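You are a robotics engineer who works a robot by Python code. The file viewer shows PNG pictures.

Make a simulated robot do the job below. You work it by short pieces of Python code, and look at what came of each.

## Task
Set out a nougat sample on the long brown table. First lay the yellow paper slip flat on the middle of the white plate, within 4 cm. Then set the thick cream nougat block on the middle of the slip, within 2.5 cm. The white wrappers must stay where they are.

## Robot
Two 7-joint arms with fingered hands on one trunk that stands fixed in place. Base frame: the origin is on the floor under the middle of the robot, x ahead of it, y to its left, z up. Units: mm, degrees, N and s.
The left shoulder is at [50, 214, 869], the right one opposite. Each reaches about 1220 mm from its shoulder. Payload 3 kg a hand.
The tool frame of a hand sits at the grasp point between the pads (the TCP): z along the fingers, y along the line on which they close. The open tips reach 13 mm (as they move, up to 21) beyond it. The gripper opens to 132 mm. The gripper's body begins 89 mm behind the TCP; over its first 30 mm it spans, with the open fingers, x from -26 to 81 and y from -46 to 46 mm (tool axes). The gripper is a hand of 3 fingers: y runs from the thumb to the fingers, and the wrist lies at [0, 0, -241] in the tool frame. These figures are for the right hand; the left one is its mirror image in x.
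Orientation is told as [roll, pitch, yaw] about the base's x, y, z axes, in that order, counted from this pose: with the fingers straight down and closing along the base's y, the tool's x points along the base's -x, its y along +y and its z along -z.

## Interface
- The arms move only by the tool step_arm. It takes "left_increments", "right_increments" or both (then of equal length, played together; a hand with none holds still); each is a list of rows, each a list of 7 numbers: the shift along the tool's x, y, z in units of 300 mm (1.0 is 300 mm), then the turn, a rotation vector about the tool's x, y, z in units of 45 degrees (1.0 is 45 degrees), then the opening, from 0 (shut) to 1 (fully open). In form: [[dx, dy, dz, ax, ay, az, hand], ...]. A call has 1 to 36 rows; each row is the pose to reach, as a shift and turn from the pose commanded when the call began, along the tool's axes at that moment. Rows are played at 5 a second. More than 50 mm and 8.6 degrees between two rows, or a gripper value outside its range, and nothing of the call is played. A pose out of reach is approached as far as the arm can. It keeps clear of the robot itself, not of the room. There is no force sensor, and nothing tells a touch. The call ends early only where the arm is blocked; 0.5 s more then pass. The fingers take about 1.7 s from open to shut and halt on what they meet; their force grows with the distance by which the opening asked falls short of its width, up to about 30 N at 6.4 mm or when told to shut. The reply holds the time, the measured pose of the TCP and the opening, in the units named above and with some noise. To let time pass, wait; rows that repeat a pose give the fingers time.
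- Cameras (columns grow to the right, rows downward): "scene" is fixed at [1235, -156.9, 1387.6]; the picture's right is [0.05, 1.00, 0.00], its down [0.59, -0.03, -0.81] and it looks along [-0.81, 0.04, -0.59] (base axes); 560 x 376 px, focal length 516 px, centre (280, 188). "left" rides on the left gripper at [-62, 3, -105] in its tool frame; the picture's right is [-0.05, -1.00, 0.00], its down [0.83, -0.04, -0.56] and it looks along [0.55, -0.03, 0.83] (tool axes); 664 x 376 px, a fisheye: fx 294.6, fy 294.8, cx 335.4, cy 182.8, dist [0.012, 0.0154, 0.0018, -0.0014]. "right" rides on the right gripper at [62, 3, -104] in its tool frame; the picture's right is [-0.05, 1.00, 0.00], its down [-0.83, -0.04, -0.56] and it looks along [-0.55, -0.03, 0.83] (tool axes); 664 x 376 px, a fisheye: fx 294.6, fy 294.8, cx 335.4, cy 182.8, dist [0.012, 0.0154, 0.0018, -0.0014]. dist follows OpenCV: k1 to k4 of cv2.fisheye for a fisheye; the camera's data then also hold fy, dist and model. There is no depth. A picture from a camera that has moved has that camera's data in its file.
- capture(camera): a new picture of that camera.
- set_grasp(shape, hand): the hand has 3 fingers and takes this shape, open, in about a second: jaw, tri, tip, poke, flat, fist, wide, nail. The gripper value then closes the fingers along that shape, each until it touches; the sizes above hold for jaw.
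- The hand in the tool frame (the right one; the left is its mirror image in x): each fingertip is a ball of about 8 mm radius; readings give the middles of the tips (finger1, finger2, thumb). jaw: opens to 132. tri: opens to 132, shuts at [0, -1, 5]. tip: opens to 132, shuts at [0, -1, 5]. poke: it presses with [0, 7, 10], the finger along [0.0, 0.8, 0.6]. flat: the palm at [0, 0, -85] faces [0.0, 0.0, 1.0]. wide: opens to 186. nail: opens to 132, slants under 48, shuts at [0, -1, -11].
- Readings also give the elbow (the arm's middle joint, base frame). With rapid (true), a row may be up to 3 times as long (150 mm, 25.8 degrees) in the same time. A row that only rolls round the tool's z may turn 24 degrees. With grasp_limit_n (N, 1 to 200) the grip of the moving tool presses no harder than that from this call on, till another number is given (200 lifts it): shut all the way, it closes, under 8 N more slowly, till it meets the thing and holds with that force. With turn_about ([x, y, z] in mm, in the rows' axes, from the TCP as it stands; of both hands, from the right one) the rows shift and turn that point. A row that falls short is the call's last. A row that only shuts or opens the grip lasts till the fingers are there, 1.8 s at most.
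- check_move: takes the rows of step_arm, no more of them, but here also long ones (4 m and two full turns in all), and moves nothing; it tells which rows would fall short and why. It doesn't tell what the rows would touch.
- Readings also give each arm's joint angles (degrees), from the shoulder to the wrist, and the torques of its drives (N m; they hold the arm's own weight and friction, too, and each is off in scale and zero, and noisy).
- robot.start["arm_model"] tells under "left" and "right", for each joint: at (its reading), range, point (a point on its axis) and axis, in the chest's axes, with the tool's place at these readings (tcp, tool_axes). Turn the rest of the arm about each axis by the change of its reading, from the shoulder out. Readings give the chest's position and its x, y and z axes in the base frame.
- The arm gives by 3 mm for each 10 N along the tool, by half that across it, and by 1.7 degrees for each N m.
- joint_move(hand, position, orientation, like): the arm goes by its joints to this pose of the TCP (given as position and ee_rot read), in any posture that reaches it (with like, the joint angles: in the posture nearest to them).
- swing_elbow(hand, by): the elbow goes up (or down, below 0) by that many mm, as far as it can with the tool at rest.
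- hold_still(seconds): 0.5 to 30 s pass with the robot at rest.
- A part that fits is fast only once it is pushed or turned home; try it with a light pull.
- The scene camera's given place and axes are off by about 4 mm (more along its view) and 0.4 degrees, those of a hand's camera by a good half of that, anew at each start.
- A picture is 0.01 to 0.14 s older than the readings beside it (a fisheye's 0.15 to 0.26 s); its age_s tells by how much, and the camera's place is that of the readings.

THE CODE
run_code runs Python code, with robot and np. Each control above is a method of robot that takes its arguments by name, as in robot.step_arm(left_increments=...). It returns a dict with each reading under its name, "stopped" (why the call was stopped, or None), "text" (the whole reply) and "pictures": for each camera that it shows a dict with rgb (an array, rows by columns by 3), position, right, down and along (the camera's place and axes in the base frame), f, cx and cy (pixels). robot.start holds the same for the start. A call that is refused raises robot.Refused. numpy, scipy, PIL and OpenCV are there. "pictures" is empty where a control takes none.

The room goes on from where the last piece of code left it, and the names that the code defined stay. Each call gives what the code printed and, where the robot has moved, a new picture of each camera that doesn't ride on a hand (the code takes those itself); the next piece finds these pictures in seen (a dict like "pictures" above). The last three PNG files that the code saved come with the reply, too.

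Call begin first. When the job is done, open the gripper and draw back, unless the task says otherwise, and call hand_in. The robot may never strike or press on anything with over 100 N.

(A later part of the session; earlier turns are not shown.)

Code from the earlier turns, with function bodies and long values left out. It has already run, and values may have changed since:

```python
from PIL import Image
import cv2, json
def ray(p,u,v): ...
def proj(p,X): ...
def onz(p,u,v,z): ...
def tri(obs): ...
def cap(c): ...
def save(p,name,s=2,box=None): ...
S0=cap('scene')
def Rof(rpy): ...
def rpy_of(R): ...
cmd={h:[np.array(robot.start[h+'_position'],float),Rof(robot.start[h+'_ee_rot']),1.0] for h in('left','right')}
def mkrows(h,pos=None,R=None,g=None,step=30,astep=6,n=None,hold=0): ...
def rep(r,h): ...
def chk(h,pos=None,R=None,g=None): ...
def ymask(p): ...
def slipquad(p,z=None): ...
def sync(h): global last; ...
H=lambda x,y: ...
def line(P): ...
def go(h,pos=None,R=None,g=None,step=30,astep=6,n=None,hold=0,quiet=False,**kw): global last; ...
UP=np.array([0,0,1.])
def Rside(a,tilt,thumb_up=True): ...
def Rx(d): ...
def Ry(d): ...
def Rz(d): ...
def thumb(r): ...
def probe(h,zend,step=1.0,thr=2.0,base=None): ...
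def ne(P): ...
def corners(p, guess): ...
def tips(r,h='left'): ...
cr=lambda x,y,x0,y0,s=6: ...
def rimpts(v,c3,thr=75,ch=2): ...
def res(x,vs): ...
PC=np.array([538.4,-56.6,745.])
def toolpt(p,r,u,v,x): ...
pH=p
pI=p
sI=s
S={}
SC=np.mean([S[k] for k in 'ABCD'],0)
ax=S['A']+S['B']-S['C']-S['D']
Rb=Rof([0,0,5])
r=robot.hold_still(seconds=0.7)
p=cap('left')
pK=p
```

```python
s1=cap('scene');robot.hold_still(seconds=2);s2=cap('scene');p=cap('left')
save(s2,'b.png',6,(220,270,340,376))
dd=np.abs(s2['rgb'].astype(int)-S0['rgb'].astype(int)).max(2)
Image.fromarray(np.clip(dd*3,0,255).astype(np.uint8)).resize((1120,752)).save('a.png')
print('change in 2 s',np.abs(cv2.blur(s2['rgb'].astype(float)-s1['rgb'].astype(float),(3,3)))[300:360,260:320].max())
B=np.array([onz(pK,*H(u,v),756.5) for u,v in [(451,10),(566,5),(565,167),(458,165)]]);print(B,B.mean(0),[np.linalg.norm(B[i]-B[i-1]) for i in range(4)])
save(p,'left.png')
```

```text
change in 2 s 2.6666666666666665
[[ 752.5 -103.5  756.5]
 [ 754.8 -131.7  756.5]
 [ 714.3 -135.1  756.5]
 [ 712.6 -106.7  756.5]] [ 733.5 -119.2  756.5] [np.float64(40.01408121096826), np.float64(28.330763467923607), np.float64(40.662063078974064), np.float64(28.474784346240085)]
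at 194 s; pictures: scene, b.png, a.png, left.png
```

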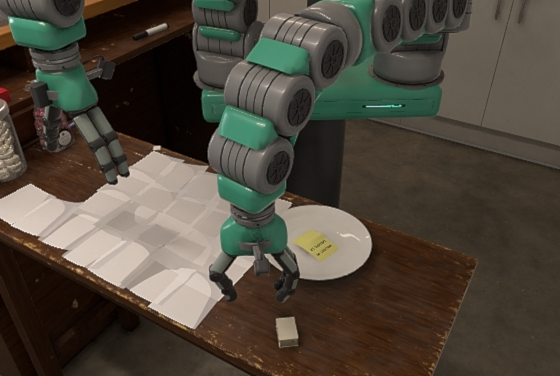

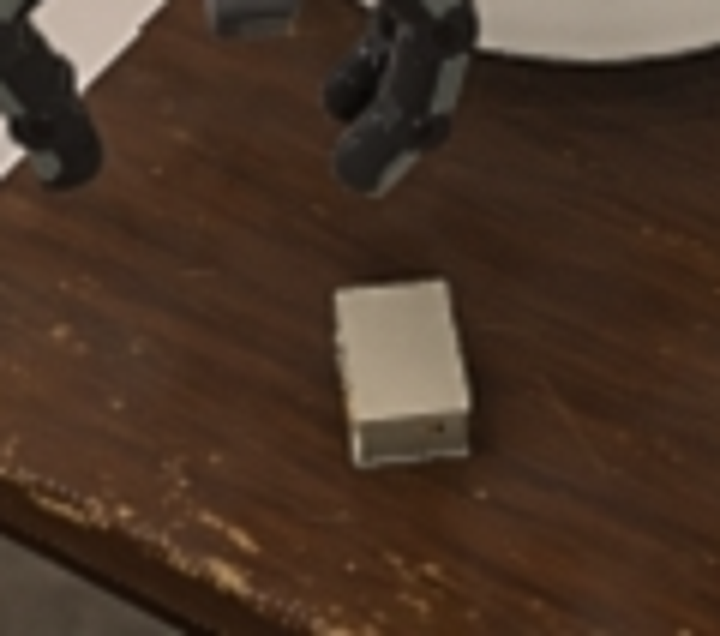

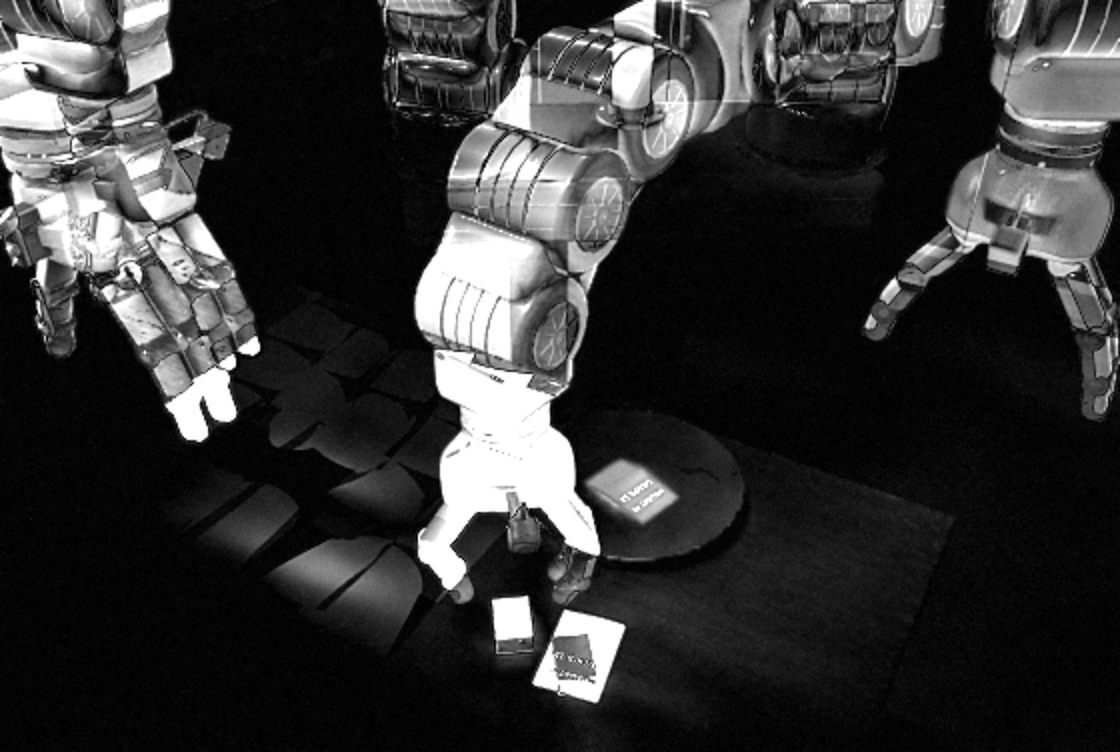

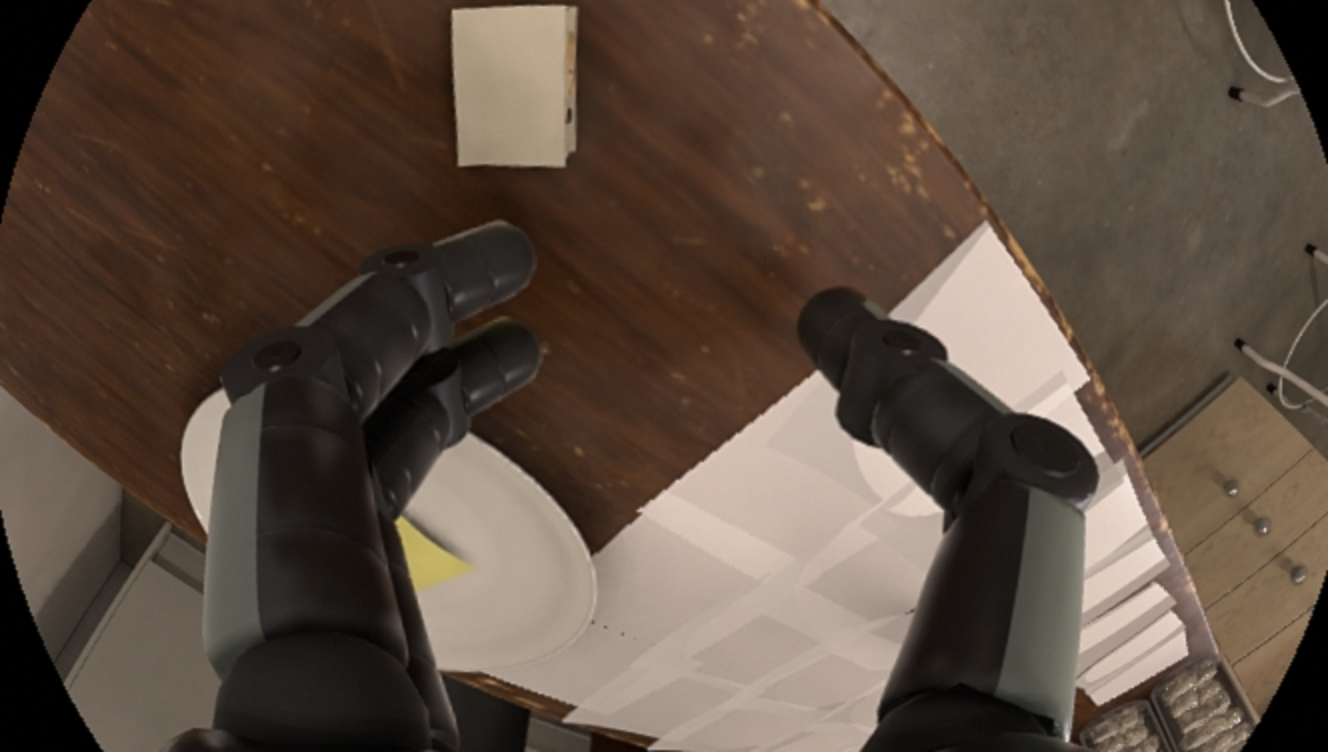

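```python
print(chk('left',[732,-121,790],Rb));print(chk('left',[732,-121,757],Rb))
go('left',[732,-121,790],Rb,step=10)
r=robot.hold_still(seconds=0.7);rep(r,'left');p=cap('left');pL=p
print(tips(r),r['left_joint torques'])
im=cv2.resize(p['rgb'],None,fx=2,fy=2,interpolation=cv2.INTER_CUBIC)
for u,v in proj(p,B): cv2.circle(im,(int(u*2+.5),int(v*2+.5)),3,(255,0,0),-1)
Image.fromarray(im).save('left.png')
```

```text
every row is in reach
left fingertips at the last pose, as now bent (base frame): [[742.0, -83.0, 784.0], [718.0, -85.0, 784.0], [737.0, -157.0, 785.0]]
every row is in reach
left fingertips at the last pose, as now bent (base frame): [[742.0, -83.0, 751.0], [718.0, -85.0, 751.0], [737.0, -157.0, 752.0]]
left t 196.1 pos [733.7, -117.9, 789.9] rot [-0.1, -0.2, 5.1] w 55.4 err [ 1.7  3.1 -0.1] stop None
left t 196.8 pos [733.8, -117.8, 789.8] rot [-0.1, -0.2, 5.1] w 55.4 err [ 1.8  3.2 -0.2] stop None
[[ 742.5  -80.9  784.5]
 [ 719.4  -82.9  785. ]
 [ 736.6 -154.9  786.5]] [-0.32, -20.87, 1.12, -5.54, 0.03, -0.15, 0.15]
at 197 s; pictures: scene, left.png
```

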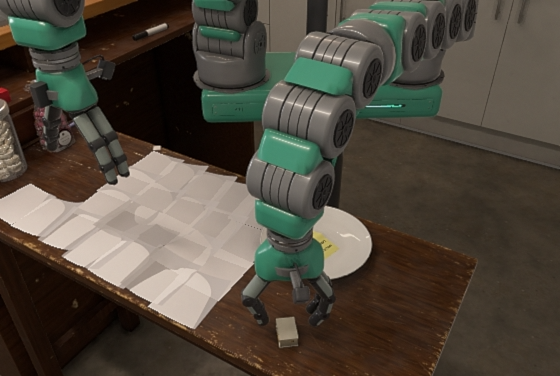

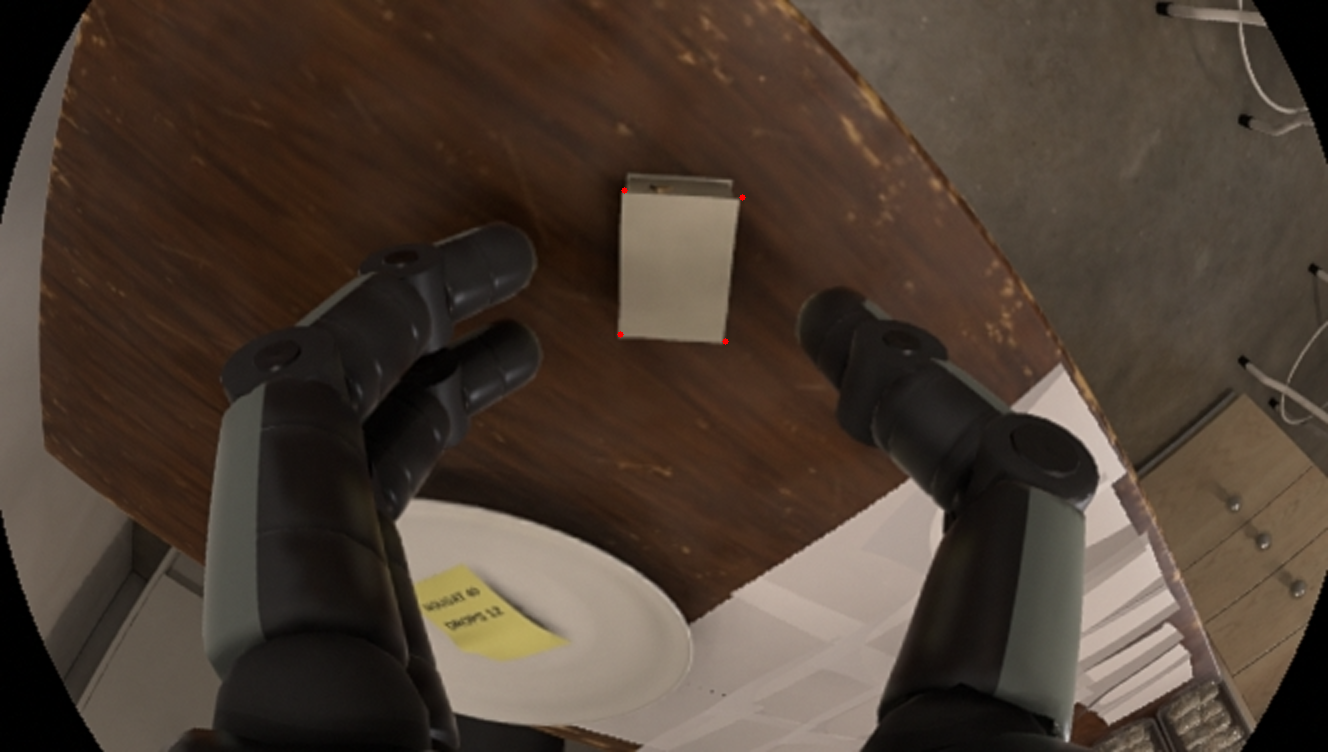

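```python
go('left',[731,-122.5,768],step=5)
go('left',[731,-122.5,758.3],step=2)
r=robot.hold_still(seconds=0.6);rep(r,'left');p=cap('left');save(p,'left.png')
print(tips(r),r['left_joint torques']);save(cap('scene'),'b.png',6,(220,270,340,376))
```

```text
left t 198.2 pos [732.4, -120.6, 766.7] rot [-0.1, -0.2, 5.1] w 55.4 err [ 1.4  1.9 -1.3] stop None
left t 199.4 pos [733.3, -120.6, 758.6] rot [-0.1, -0.2, 5.1] w 55.4 err [2.3 1.9 0.3] stop None
left t 200.0 pos [733.3, -120.6, 758.6] rot [-0.1, -0.2, 5.1] w 55.4 err [2.3 1.9 0.3] stop None
[[ 742.   -83.7  753.3]
 [ 718.9  -85.7  753.8]
 [ 736.1 -157.7  755.3]] [-0.39, -21.95, 0.55, -5.68, -0.03, -0.18, 0.08]
at 200 s; pictures: scene, left.png, b.png
```

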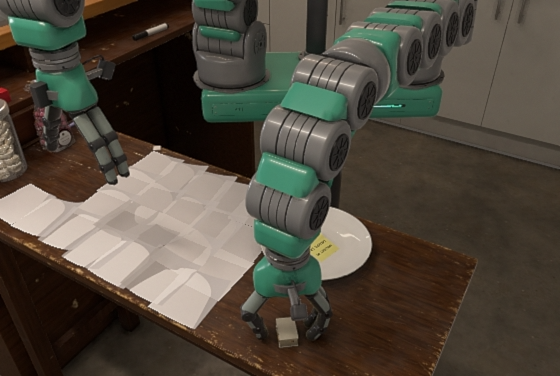

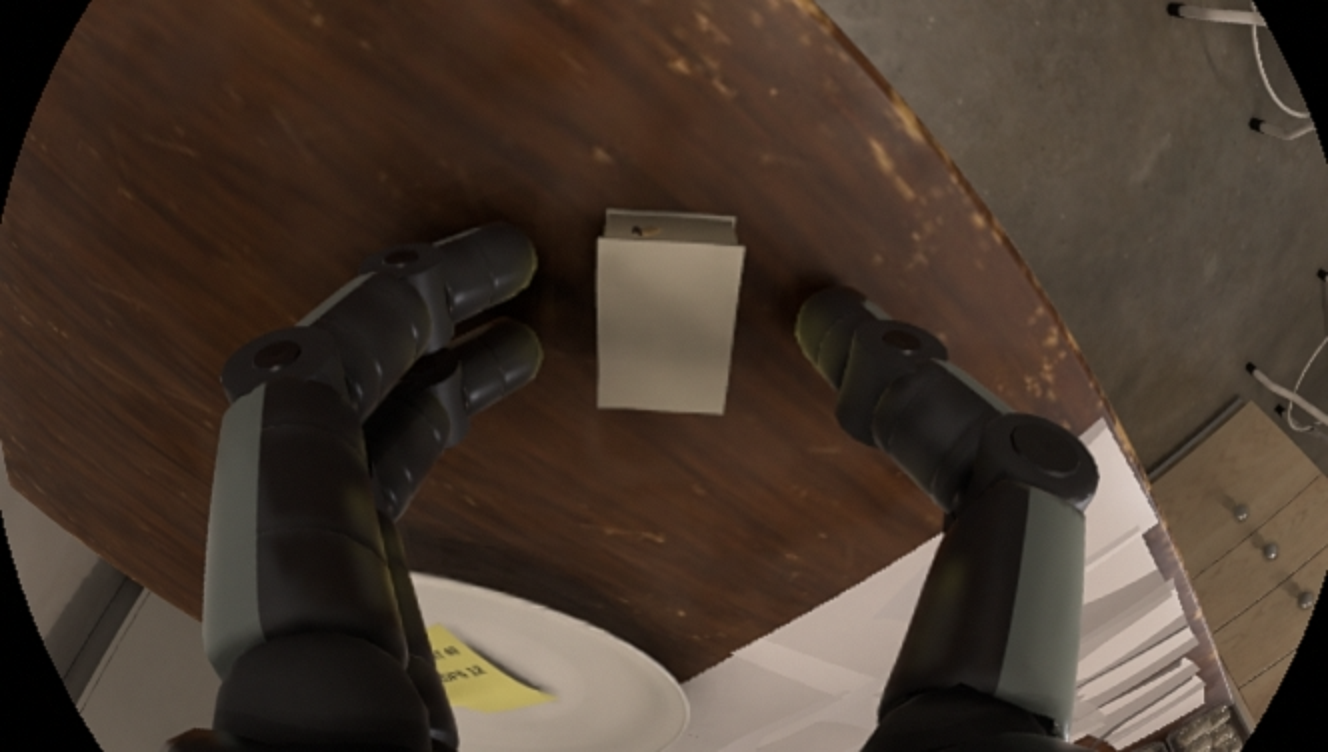

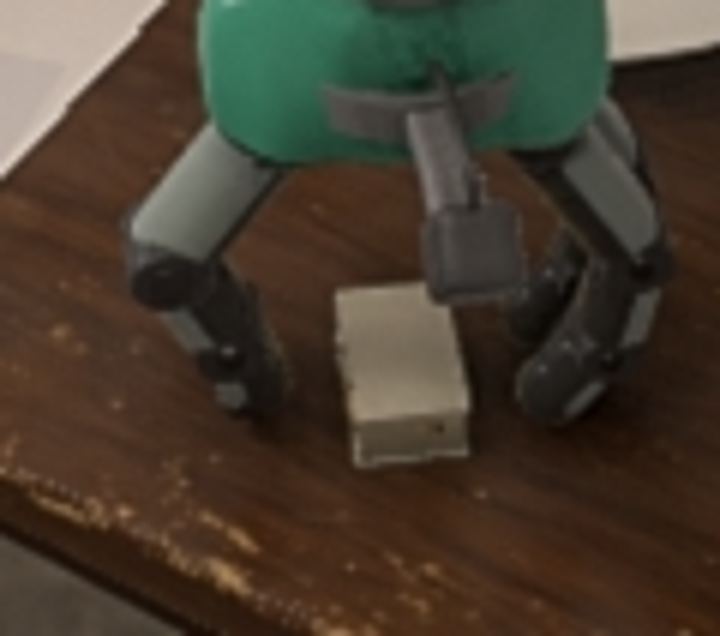

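```python
go('left',[731,-122.5,756.3],step=1)
r=robot.hold_still(seconds=0.5);rep(r,'left');print(tips(r),r['left_joint torques'])
go('left',g=0.0,n=1,hold=8,grasp_limit_n=6)
r=robot.hold_still(seconds=0.8);rep(r,'left');print(tips(r),r['left_joint torques']);rG=r
save(cap('left'),'a.png',4,(220,80,460,260))
go('left',cmd['left'][0]+UP*14,step=3)
r=robot.hold_still(seconds=0.6);rep(r,'left');print(tips(r))
p=cap('left');save(p,'left.png',4,(220,80,460,260));save(cap('scene'),'b.png',6,(220,270,340,376))
```

```text
left t 200.8 pos [733.2, -121.5, 755.5] rot [-0.1, -0.2, 5.1] w 55.4 err [ 2.2  1.  -0.8] stop None
left t 201.3 pos [733.1, -121.4, 755.5] rot [-0.1, -0.2, 5.1] w 55.4 err [ 2.1  1.1 -0.8] stop None
[[ 741.8  -84.5  750.2]
 [ 718.7  -86.5  750.7]
 [ 735.9 -158.5  752.2]] [-0.46, -21.26, 0.63, -5.53, -0.03, -0.16, 0.14]
left t 204.5 pos [733.1, -121.5, 755.5] rot [-0.1, -0.2, 5.1] w 24.9 err [ 2.1  1.  -0.8] stop None
left t 205.3 pos [733.1, -121.4, 755.5] rot [-0.1, -0.2, 5.1] w 24.9 err [ 2.1  1.1 -0.8] stop None
[[ 743.  -100.4  750.4]
 [ 719.5 -103.   750.6]
 [ 734.9 -141.2  751.7]] [-0.25, -21.42, 0.62, -5.87, 0.01, -0.14, 0.11]
left t 206.7 pos [733.1, -121.8, 768.7] rot [-0.1, -0.3, 5.1] w 24.9 err [ 2.1  0.7 -1.6] stop None
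left t 207.3 pos [733.0, -121.7, 768.5] rot [-0.1, -0.2, 5.1] w 24.9 err [ 2.   0.8 -1.8] stop None
[[ 742.9 -100.7  763.4]
 [ 719.4 -103.3  763.6]
 [ 734.8 -141.5  764.7]]
at 207 s; pictures: scene, a.png, left.png, b.png
```

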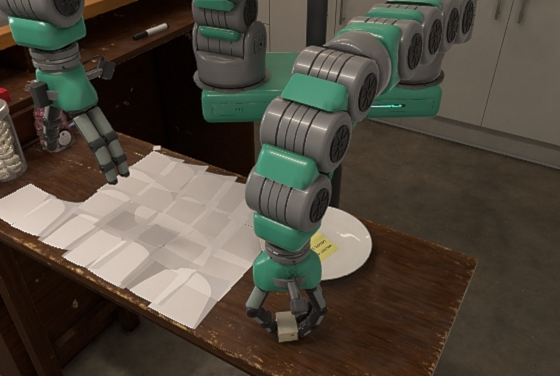

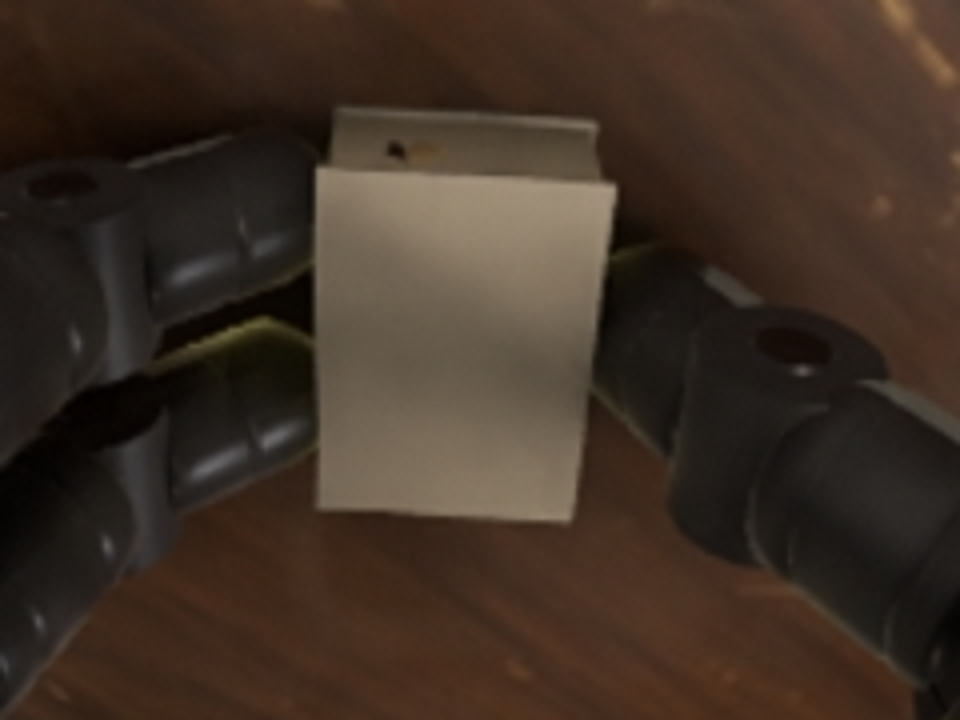

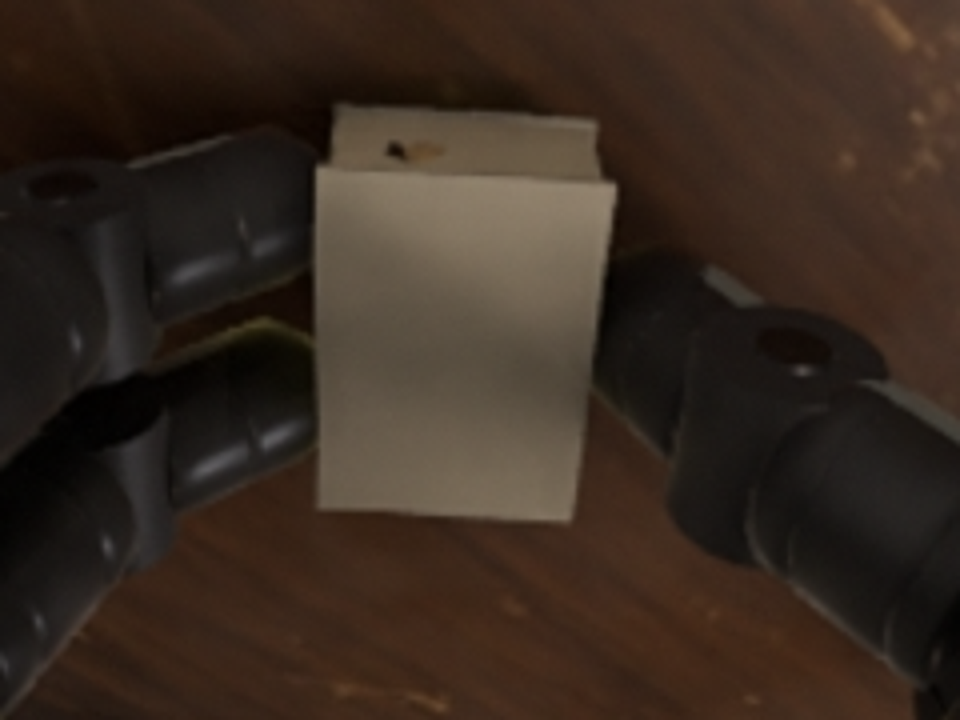

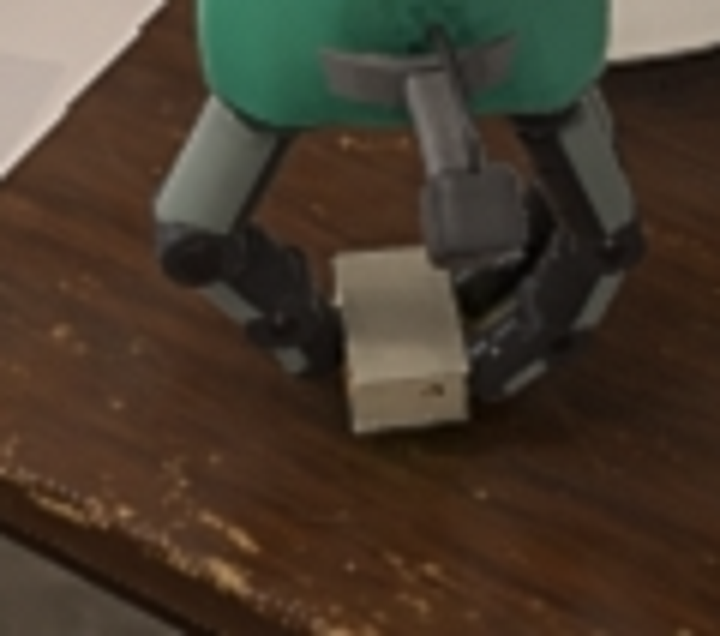

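```python
Rf=Rof([0,0,41])
go('left',cmd['left'][0]+UP*35,step=7)
print(chk('left',[537.5,-59.5,803],Rf))
go('left',[537.5,-59.5,803],Rf,step=12,astep=3)
go('left',[537.5,-59.5,782],step=5)
r=robot.hold_still(seconds=0.7);rep(r,'left');print(tips(r),r['left_joint torques'])
p=cap('left');save(p,'left.png');save(cap('scene'),'b.png',8,(260,190,380,290));pM=p;rM=r
```

```text
left t 209.0 pos [733.4, -121.2, 804.4] rot [-0.1, -0.3, 5.1] w 24.9 err [ 2.4  1.3 -0.9] stop None
every row is in reach
left fingertips at the last pose, as now bent (base frame): [[535.0, -35.0, 797.0], [517.0, -51.0, 797.0], [553.0, -74.0, 798.0]]
left t 212.8 pos [537.7, -57.4, 803.1] rot [0.0, 0.1, 41.0] w 24.9 err [0.2 2.1 0.1] stop None
left t 214.0 pos [538.0, -56.9, 783.2] rot [0.1, 0.0, 41.0] w 24.9 err [0.5 2.6 1.2] stop None
left t 214.7 pos [537.7, -57.2, 783.3] rot [0.1, 0.0, 41.0] w 24.9 err [0.2 2.3 1.3] stop None
[[533.4 -34.4 778.2]
 [515.9 -50.3 778.5]
 [550.8 -72.2 779.5]] [-0.05, -16.97, 4.92, -3.43, 0.01, -0.15, 0.06]
at 215 s; pictures: scene, left.png, b.png
```

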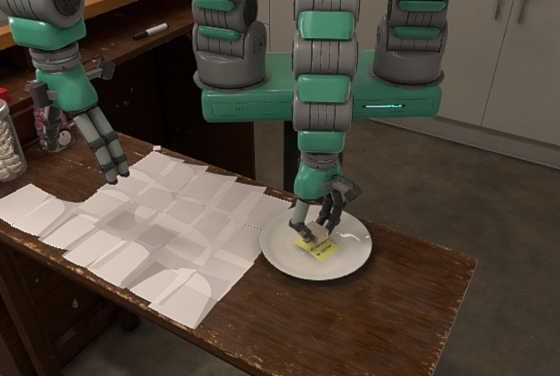

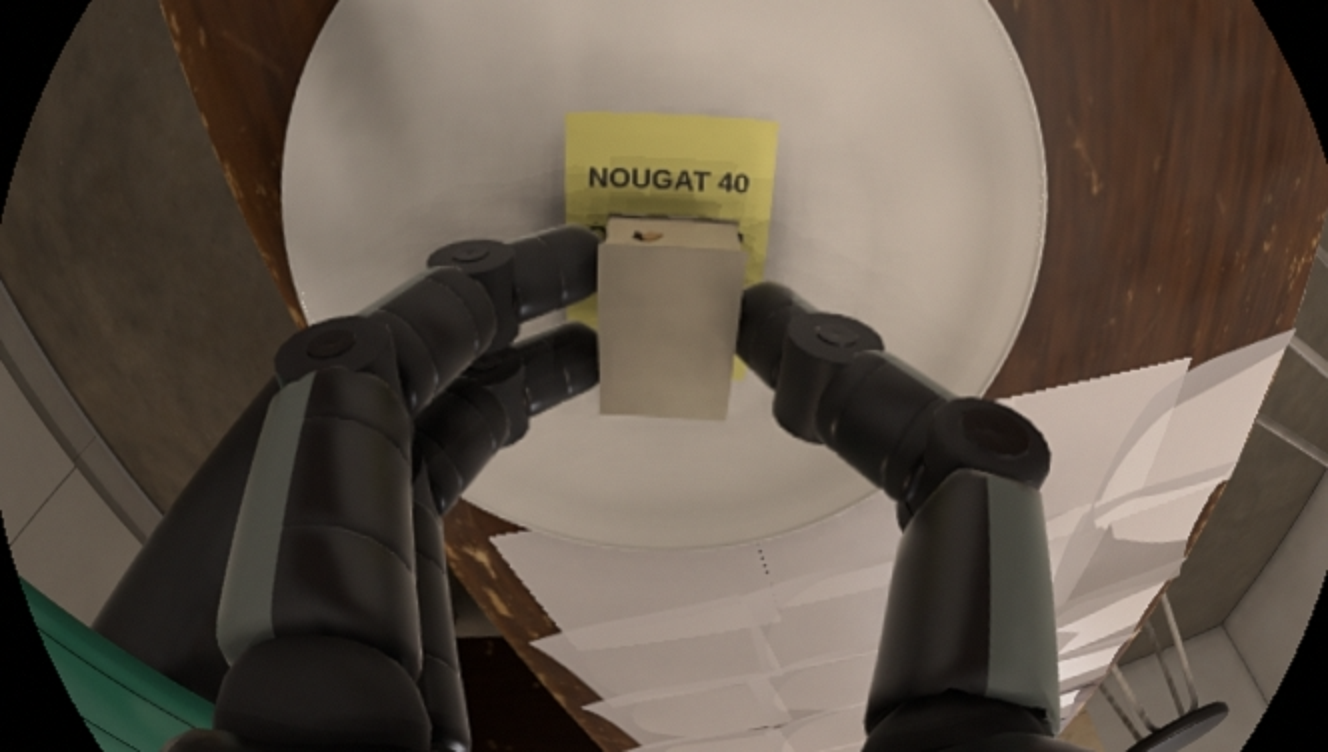

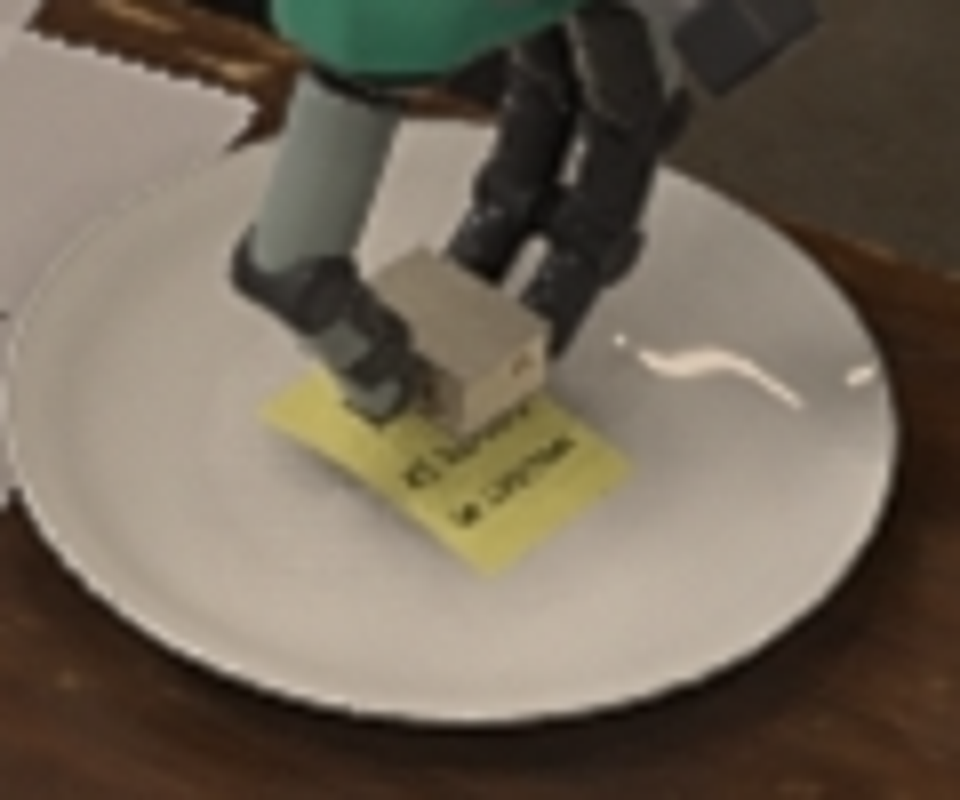

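```python
top=756.5+(783.3-755.5)
Bt=np.array([onz(pM,*H(u,v),top) for u,v in [(600,243),(745,251),(726,419),(600,413)]]);print('block',Bt.mean(0))
a,b=onz(pM,*H(566,112),746),onz(pM,*H(778,121),746);t=(b-a)/np.linalg.norm(b-a);nn=np.array([t[1],-t[0],0])
sc=(a+b)/2+nn*37.5;print('slip',sc,np.linalg.norm(b-a))
off=sc-Bt.mean(0);off[2]=0;print(off)
assert np.linalg.norm(off)<6
go('left',cmd['left'][0]+off+[0,0,-14],step=2.5)
probe('left',757,step=1.0,thr=1.3)
p=cap('left');save(p,'left.png');save(cap('scene'),'b.png',8,(260,190,380,290))
```

```text
block [539.  -56.  784.3]
slip [539.1 -55.  746. ] 49.795969984031565
[0.1 0.9 0. ]
left t 216.2 pos [537.6, -57.5, 767.1] rot [0.1, 0.1, 41.0] w 24.9 err [-0.   1.1 -0.9] stop None
767.0 [538.2, -57.1, 766.0] -1.0 [0.1, 0.1, 41.0] 24.9 [551.2 -72.1 762.2] [-16.94, -3.14, -0.18]
766.0 [539.4, -58.1, 766.0] 0.0 [0.1, 0.1, 41.0] 24.1 [552.4 -73.1 762.2] [-16.84, -3.51, -0.18]
765.0 [539.4, -57.5, 764.8] -0.2 [0.1, 0.1, 41.0] 24.4 [552.4 -72.5 761. ] [-16.74, -3.29, -0.15]
764.0 [540.0, -57.4, 763.9] -0.1 [0.1, 0.1, 41.0] 24.4 [553.  -72.4 760.1] [-16.97, -3.42, -0.13]
763.0 [540.6, -58.2, 762.6] -0.4 [0.1, 0.1, 41.0] 24.4 [553.6 -73.2 758.8] [-16.77, -3.17, -0.15]
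762.0 [539.2, -57.7, 761.1] -0.9 [0.1, 0.0, 41.0] 24.6 [552.3 -72.7 757.3] [-16.23, -2.38, -0.16]
761.0 [539.3, -57.7, 760.6] -0.4 [0.1, 0.0, 41.0] 24.6 [552.4 -72.7 756.8] [-13.78, -0.53, 0.63]
touch
at 224 s; pictures: scene, left.png, b.png
```

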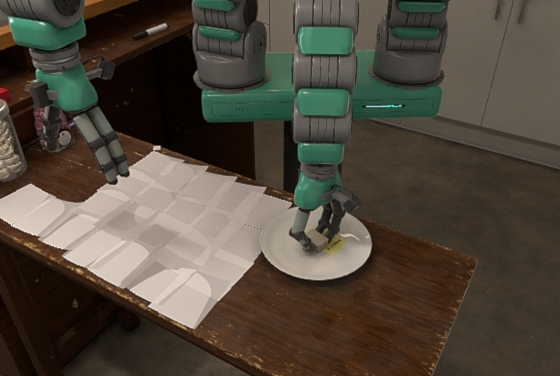

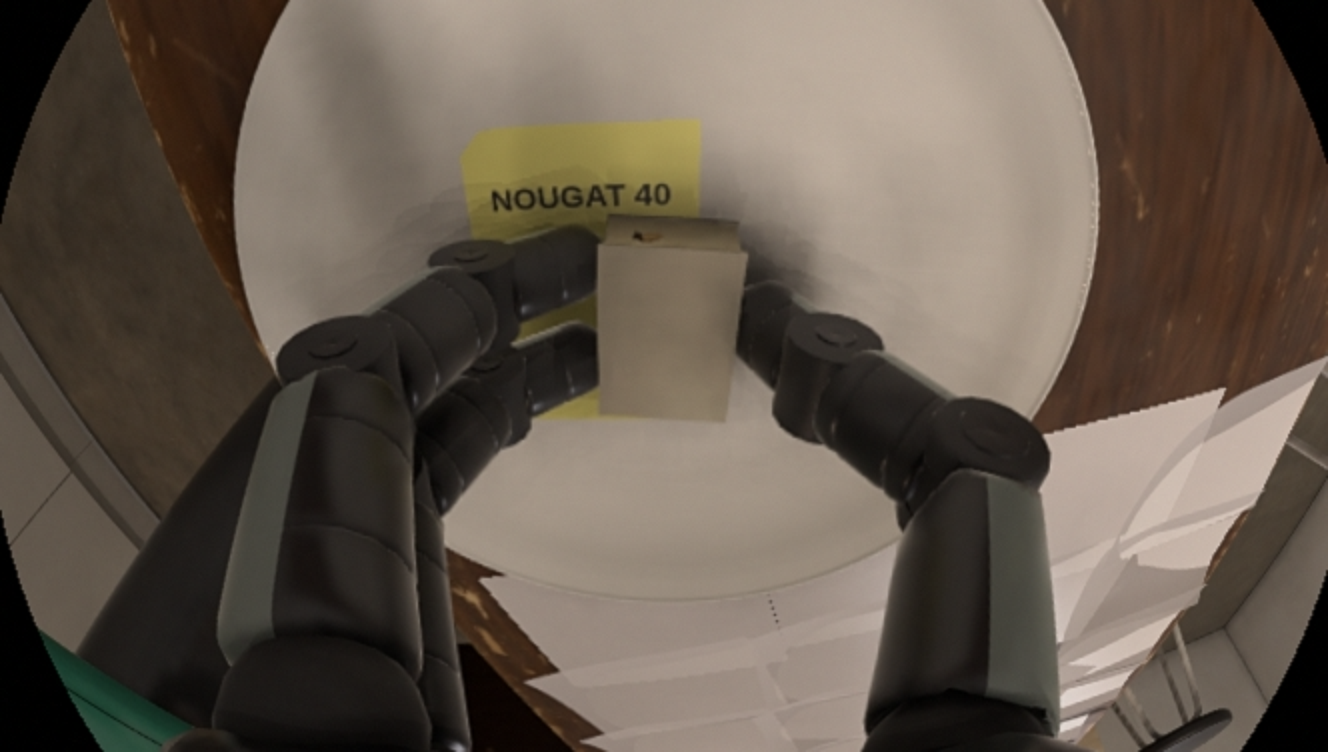

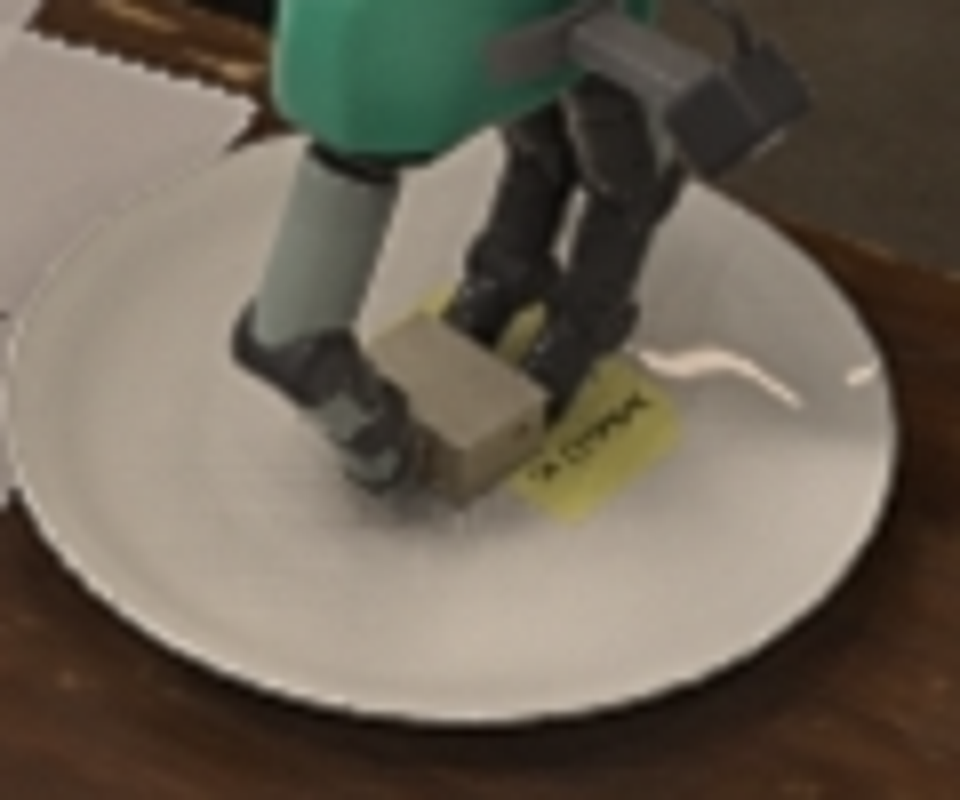

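```python
def slipc(p,a,b,z=745.5):
    a,b=onz(p,*H(*a),z),onz(p,*H(*b),z);t=(b-a)/np.linalg.norm(b-a);nn=np.array([t[1],-t[0],0])
    return b-t*25.2+nn*38,np.degrees(np.arctan2(-nn[1],-nn[0]))
sc,ang=slipc(p,(500,127),(700,120));print(sc,ang,sc-PC)
mv=PC-sc;mv[2]=0
r=go('left',cmd['left'][0]+mv*0.5+[0,0,0.2],step=2.5)
r=robot.hold_still(seconds=0.5);print(r['left_joint torques'])
p=cap('left');save(p,'left.png');save(cap('scene'),'b.png',8,(260,190,380,290))
```

```text
[528.5 -40.6 745.5] 44.20432197042671 [-9.9 16.   0.5]
left t 229.5 pos [542.8, -65.8, 761.2] rot [0.1, 0.0, 41.0] w 23.5 err [0.3 0.8 0. ] stop None
[-0.32, -16.28, 4.76, -3.31, 0.01, -0.17, 0.13]
at 231 s; pictures: scene, left.png, b.png
```

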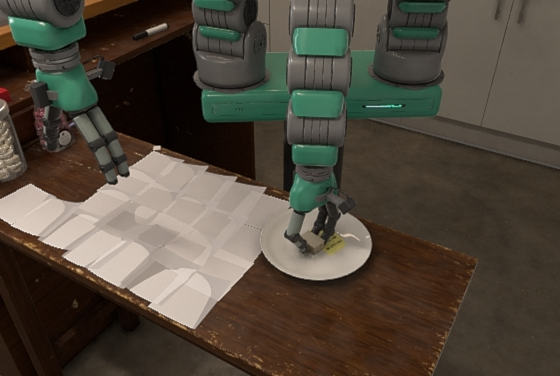

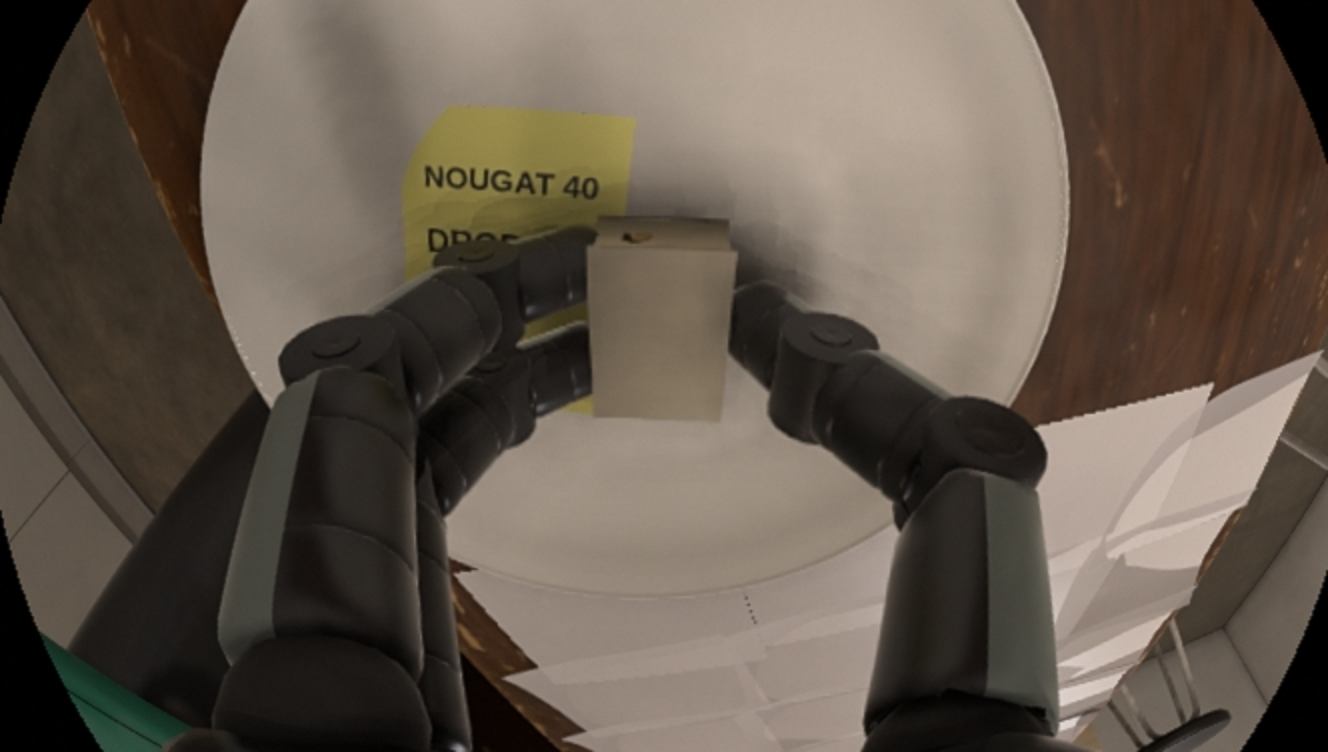

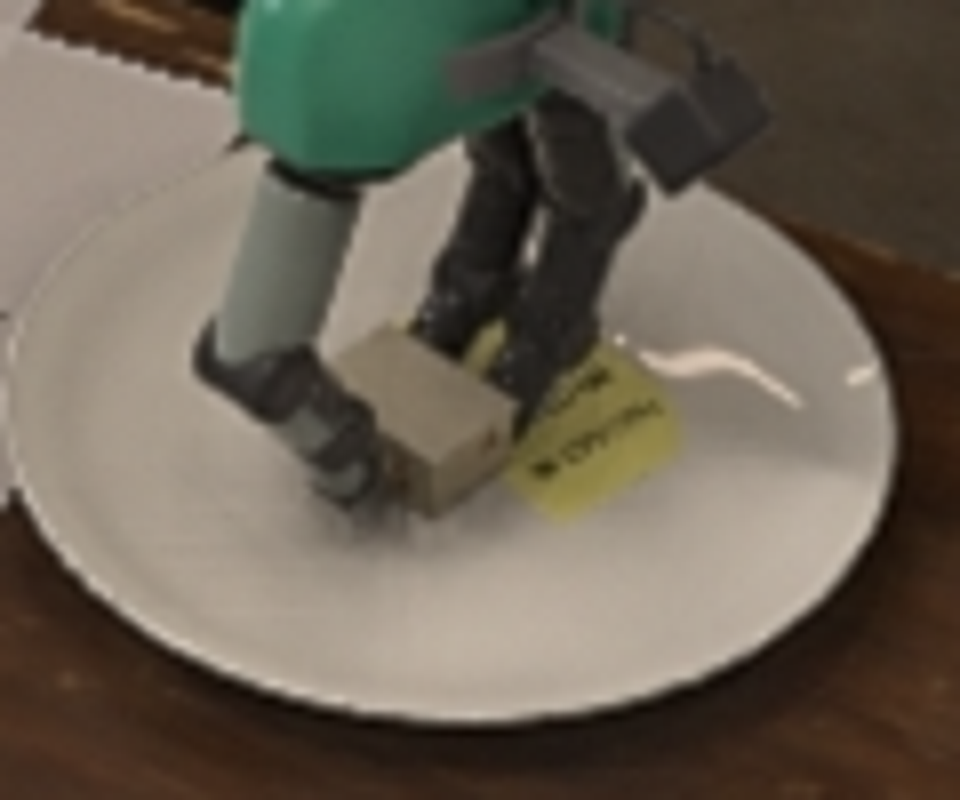

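```python
go('left',cmd['left'][0]+UP*45,n=4)
go('left',[580,0,830],step=12)
r=robot.hold_still(seconds=0.7);rep(r,'left')
p=cap('left');save(p,'left.png');s=cap('scene');save(s,'b.png',8,(260,190,380,290));pN,sN=p,s
```

```text
left t 233.8 pos [543.4, -65.5, 803.7] rot [0.0, 0.0, 41.0] w 23.5 err [ 0.9  1.1 -2.5] stop None
left t 235.6 pos [581.2, 2.6, 829.9] rot [0.1, 0.1, 41.0] w 23.5 err [ 1.2  2.6 -0.1] stop None
left t 236.3 pos [581.1, 2.1, 829.9] rot [0.1, 0.1, 41.0] w 23.5 err [ 1.1  2.1 -0.1] stop None
at 236 s; pictures: scene, left.png, b.png
```

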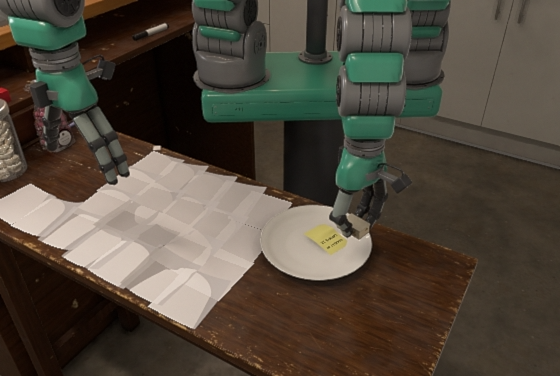

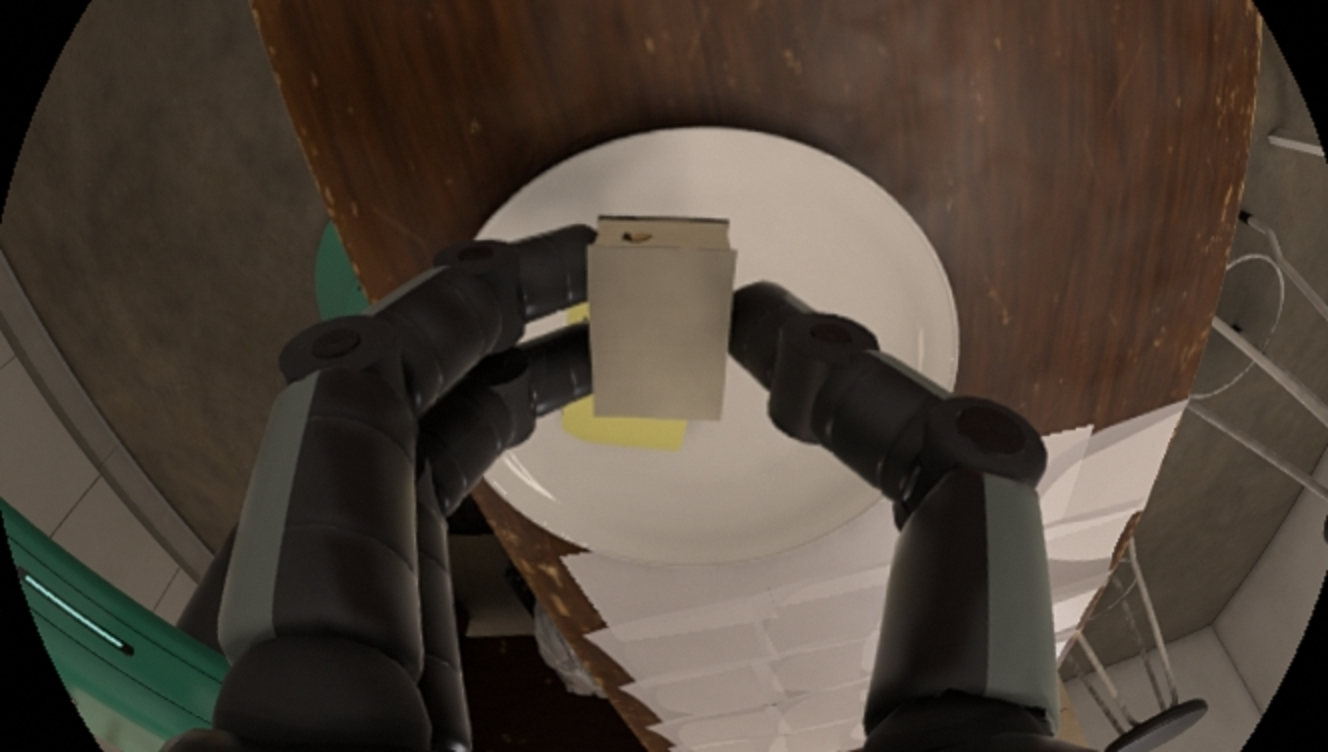

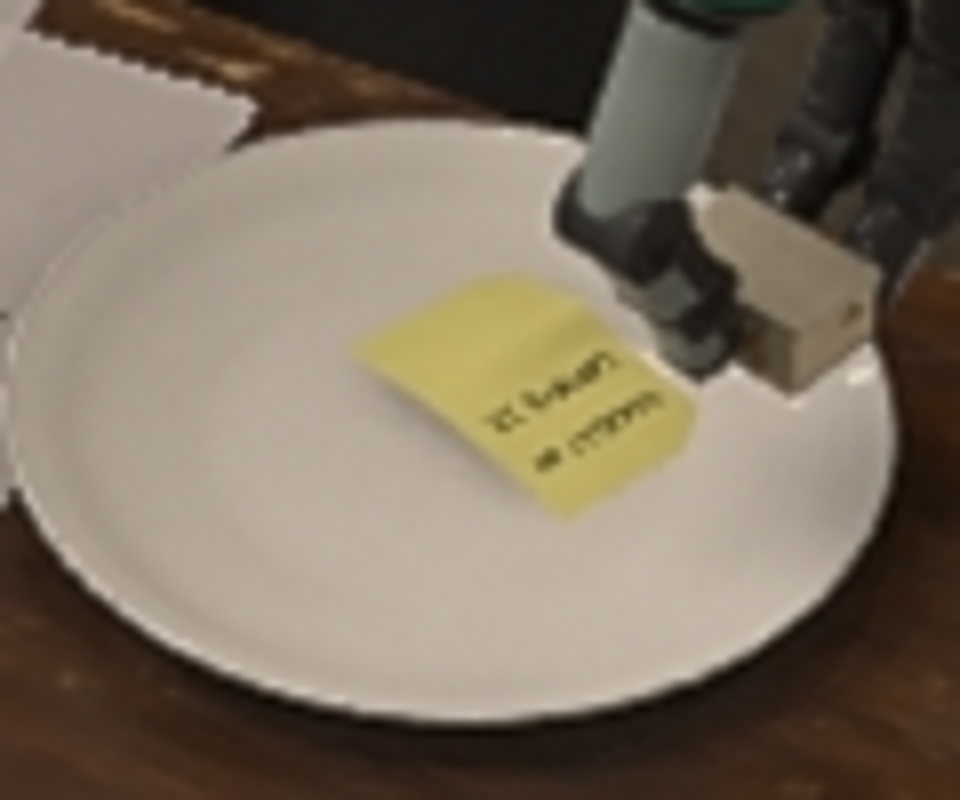

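```python
# scene-camera offsets taken from the earlier triangulated corners
offC=S['C']-onz(sI,*cr(257,412,260,190,8),747);offB=S['B']-onz(sI,*cr(490,577,260,190,8),747)
Cn=onz(sN,*cr(348,352,260,190,8),747)+offC;Bn=onz(sN,*cr(569,522,260,190,8),747)+offB
u=(Bn-Cn);u[2]=0;u/=np.linalg.norm(u);lat=np.array([-u[1],u[0],0])
cn=(Bn+Cn)/2+lat*25.2;print(Cn,Bn,cn,cn-PC,np.degrees(np.arctan2(u[1],u[0])), onz(pN,*H(680,451),746))
THR=np.array([0,-75,4.2])
for psi in (45,62,72):
  for lean in (18,25):
    Rr=Rof([0,0,psi])@Ry(-lean)@Rx(-10)
    tip=PC-u*31;tip[2]=755
    tcp=tip-Rr@THR
    print(psi,lean,tcp,'wrist',tcp-Rr[:,2]*241,chk('right',tcp,Rr))
```

```text
[507.4 -78.7 747.1] [567.2 -33.6 747.4] [522.1 -36.  747.3] [-16.3  20.6   2.3] 36.99961216750881 [507.6 -73.2 746. ]
45 18 [458.2 -27.3 771.3] wrist [ 435.9 -108.7  997. ] every row is in reach
right fingertips at the last pose, as now bent (base frame): [[396.0, 15.0, 776.0], [412.0, 31.0, 783.0], [514.0, -76.0, 754.0]]
45 25 [456.8 -28.7 770.6] wrist [ 415.5 -129.2  985.7] every row is in reach
right fingertips at the last pose, as now bent (base frame): [[394.0, 13.0, 773.0], [410.0, 29.0, 783.0], [514.0, -76.0, 755.0]]
62 18 [446.6 -45.6 771.3] wrist [ 449.1 -130.   997. ] every row is in reach
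right fingertips at the last pose, as now bent (base frame): [[375.0, -23.0, 776.0], [385.0, -3.0, 783.0], [514.0, -76.0, 754.0]]
62 25 [445.7 -47.3 770.6] wrist [ 435.5 -155.5  985.7] every row is in reach
right fingertips at the last pose, as now bent (base frame): [[374.0, -26.0, 773.0], [384.0, -6.0, 783.0], [514.0, -76.0, 755.0]]
72 18 [442.5 -57.7 771.3] wrist [ 459.6 -140.4  997. ] every row is in reach
right fingertips at the last pose, as now bent (base frame): [[368.0, -48.0, 776.0], [375.0, -27.0, 783.0], [514.0, -75.0, 754.0]]
72 25 [441.8 -59.6 770.6] wrist [ 450.7 -167.9  985.7] every row is in reach
right fingertips at the last pose, as now bent (base frame): [[367.0, -50.0, 773.0], [374.0, -30.0, 783.0], [514.0, -75.0, 755.0]]
at 236 s; pictures: scene
```

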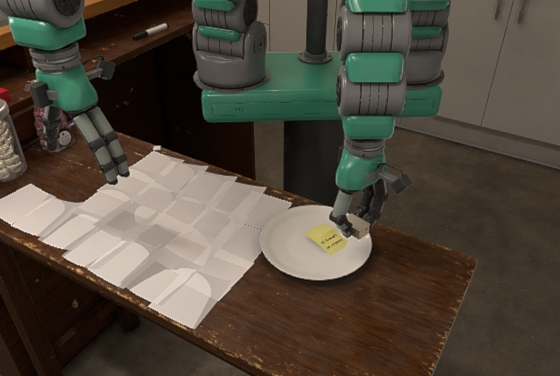

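```python
go('left',[600,25,835],step=10)
Rr=Rof([0,0,50])@Ry(-24)@Rx(-10)
pinA=cn-u*30.5;print(pinA)
t1=np.array([pinA[0],pinA[1]-50,860])-Rr@THR
print(chk('right',t1,Rr))
go('right',t1,Rr,step=20,astep=5)
t2=np.array([pinA[0],pinA[1],780])-Rr@THR
print(chk('right',t2,Rr))
go('right',t2,step=10)
r=robot.hold_still(seconds=0.7);rep(r,'right');print(tips(r,'right'),r['right_joint torques'],r['right_joint angles'])
q=cap('right');save(q,'right.png');save(cap('scene'),'b.png',8,(260,190,380,290))
```

```text
left t 237.4 pos [601.8, 27.1, 834.2] rot [0.1, 0.1, 41.0] w 23.5 err [ 1.8  2.1 -0.8] stop None
[497.8 -54.4 747.3]
every row is in reach
right fingertips at the last pose, as now bent (base frame): [[371.0, -27.0, 879.0], [385.0, -10.0, 888.0], [498.0, -105.0, 860.0]]
right t 241.9 pos [435.2, -64.3, 877.0] rot [9.9, -24.0, 49.9] w 132.1 err [-2.1 -1.6  1.3] stop None
every row is in reach
right fingertips at the last pose, as now bent (base frame): [[371.0, 24.0, 799.0], [385.0, 40.0, 808.0], [498.0, -55.0, 780.0]]
right t 244.3 pos [436.7, -13.1, 796.1] rot [10.2, -23.9, 49.8] w 132.1 err [-0.6 -0.4  0.4] stop None
right t 245.0 pos [437.0, -13.1, 796.4] rot [10.1, -24.0, 49.9] w 132.1 err [-0.3 -0.4  0.7] stop None
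[[371.5  23.6 798.1]
 [385.1  39.5 808.9]
 [497.7 -55.3 779.9]] [1.0, -10.54, -1.1, 1.01, 0.11, -0.18, -0.3] [-10.3, 7.5, 13.9, 36.7, -13.5, 0.6, -131.2]
at 245 s; pictures: scene, right.png, b.png
```

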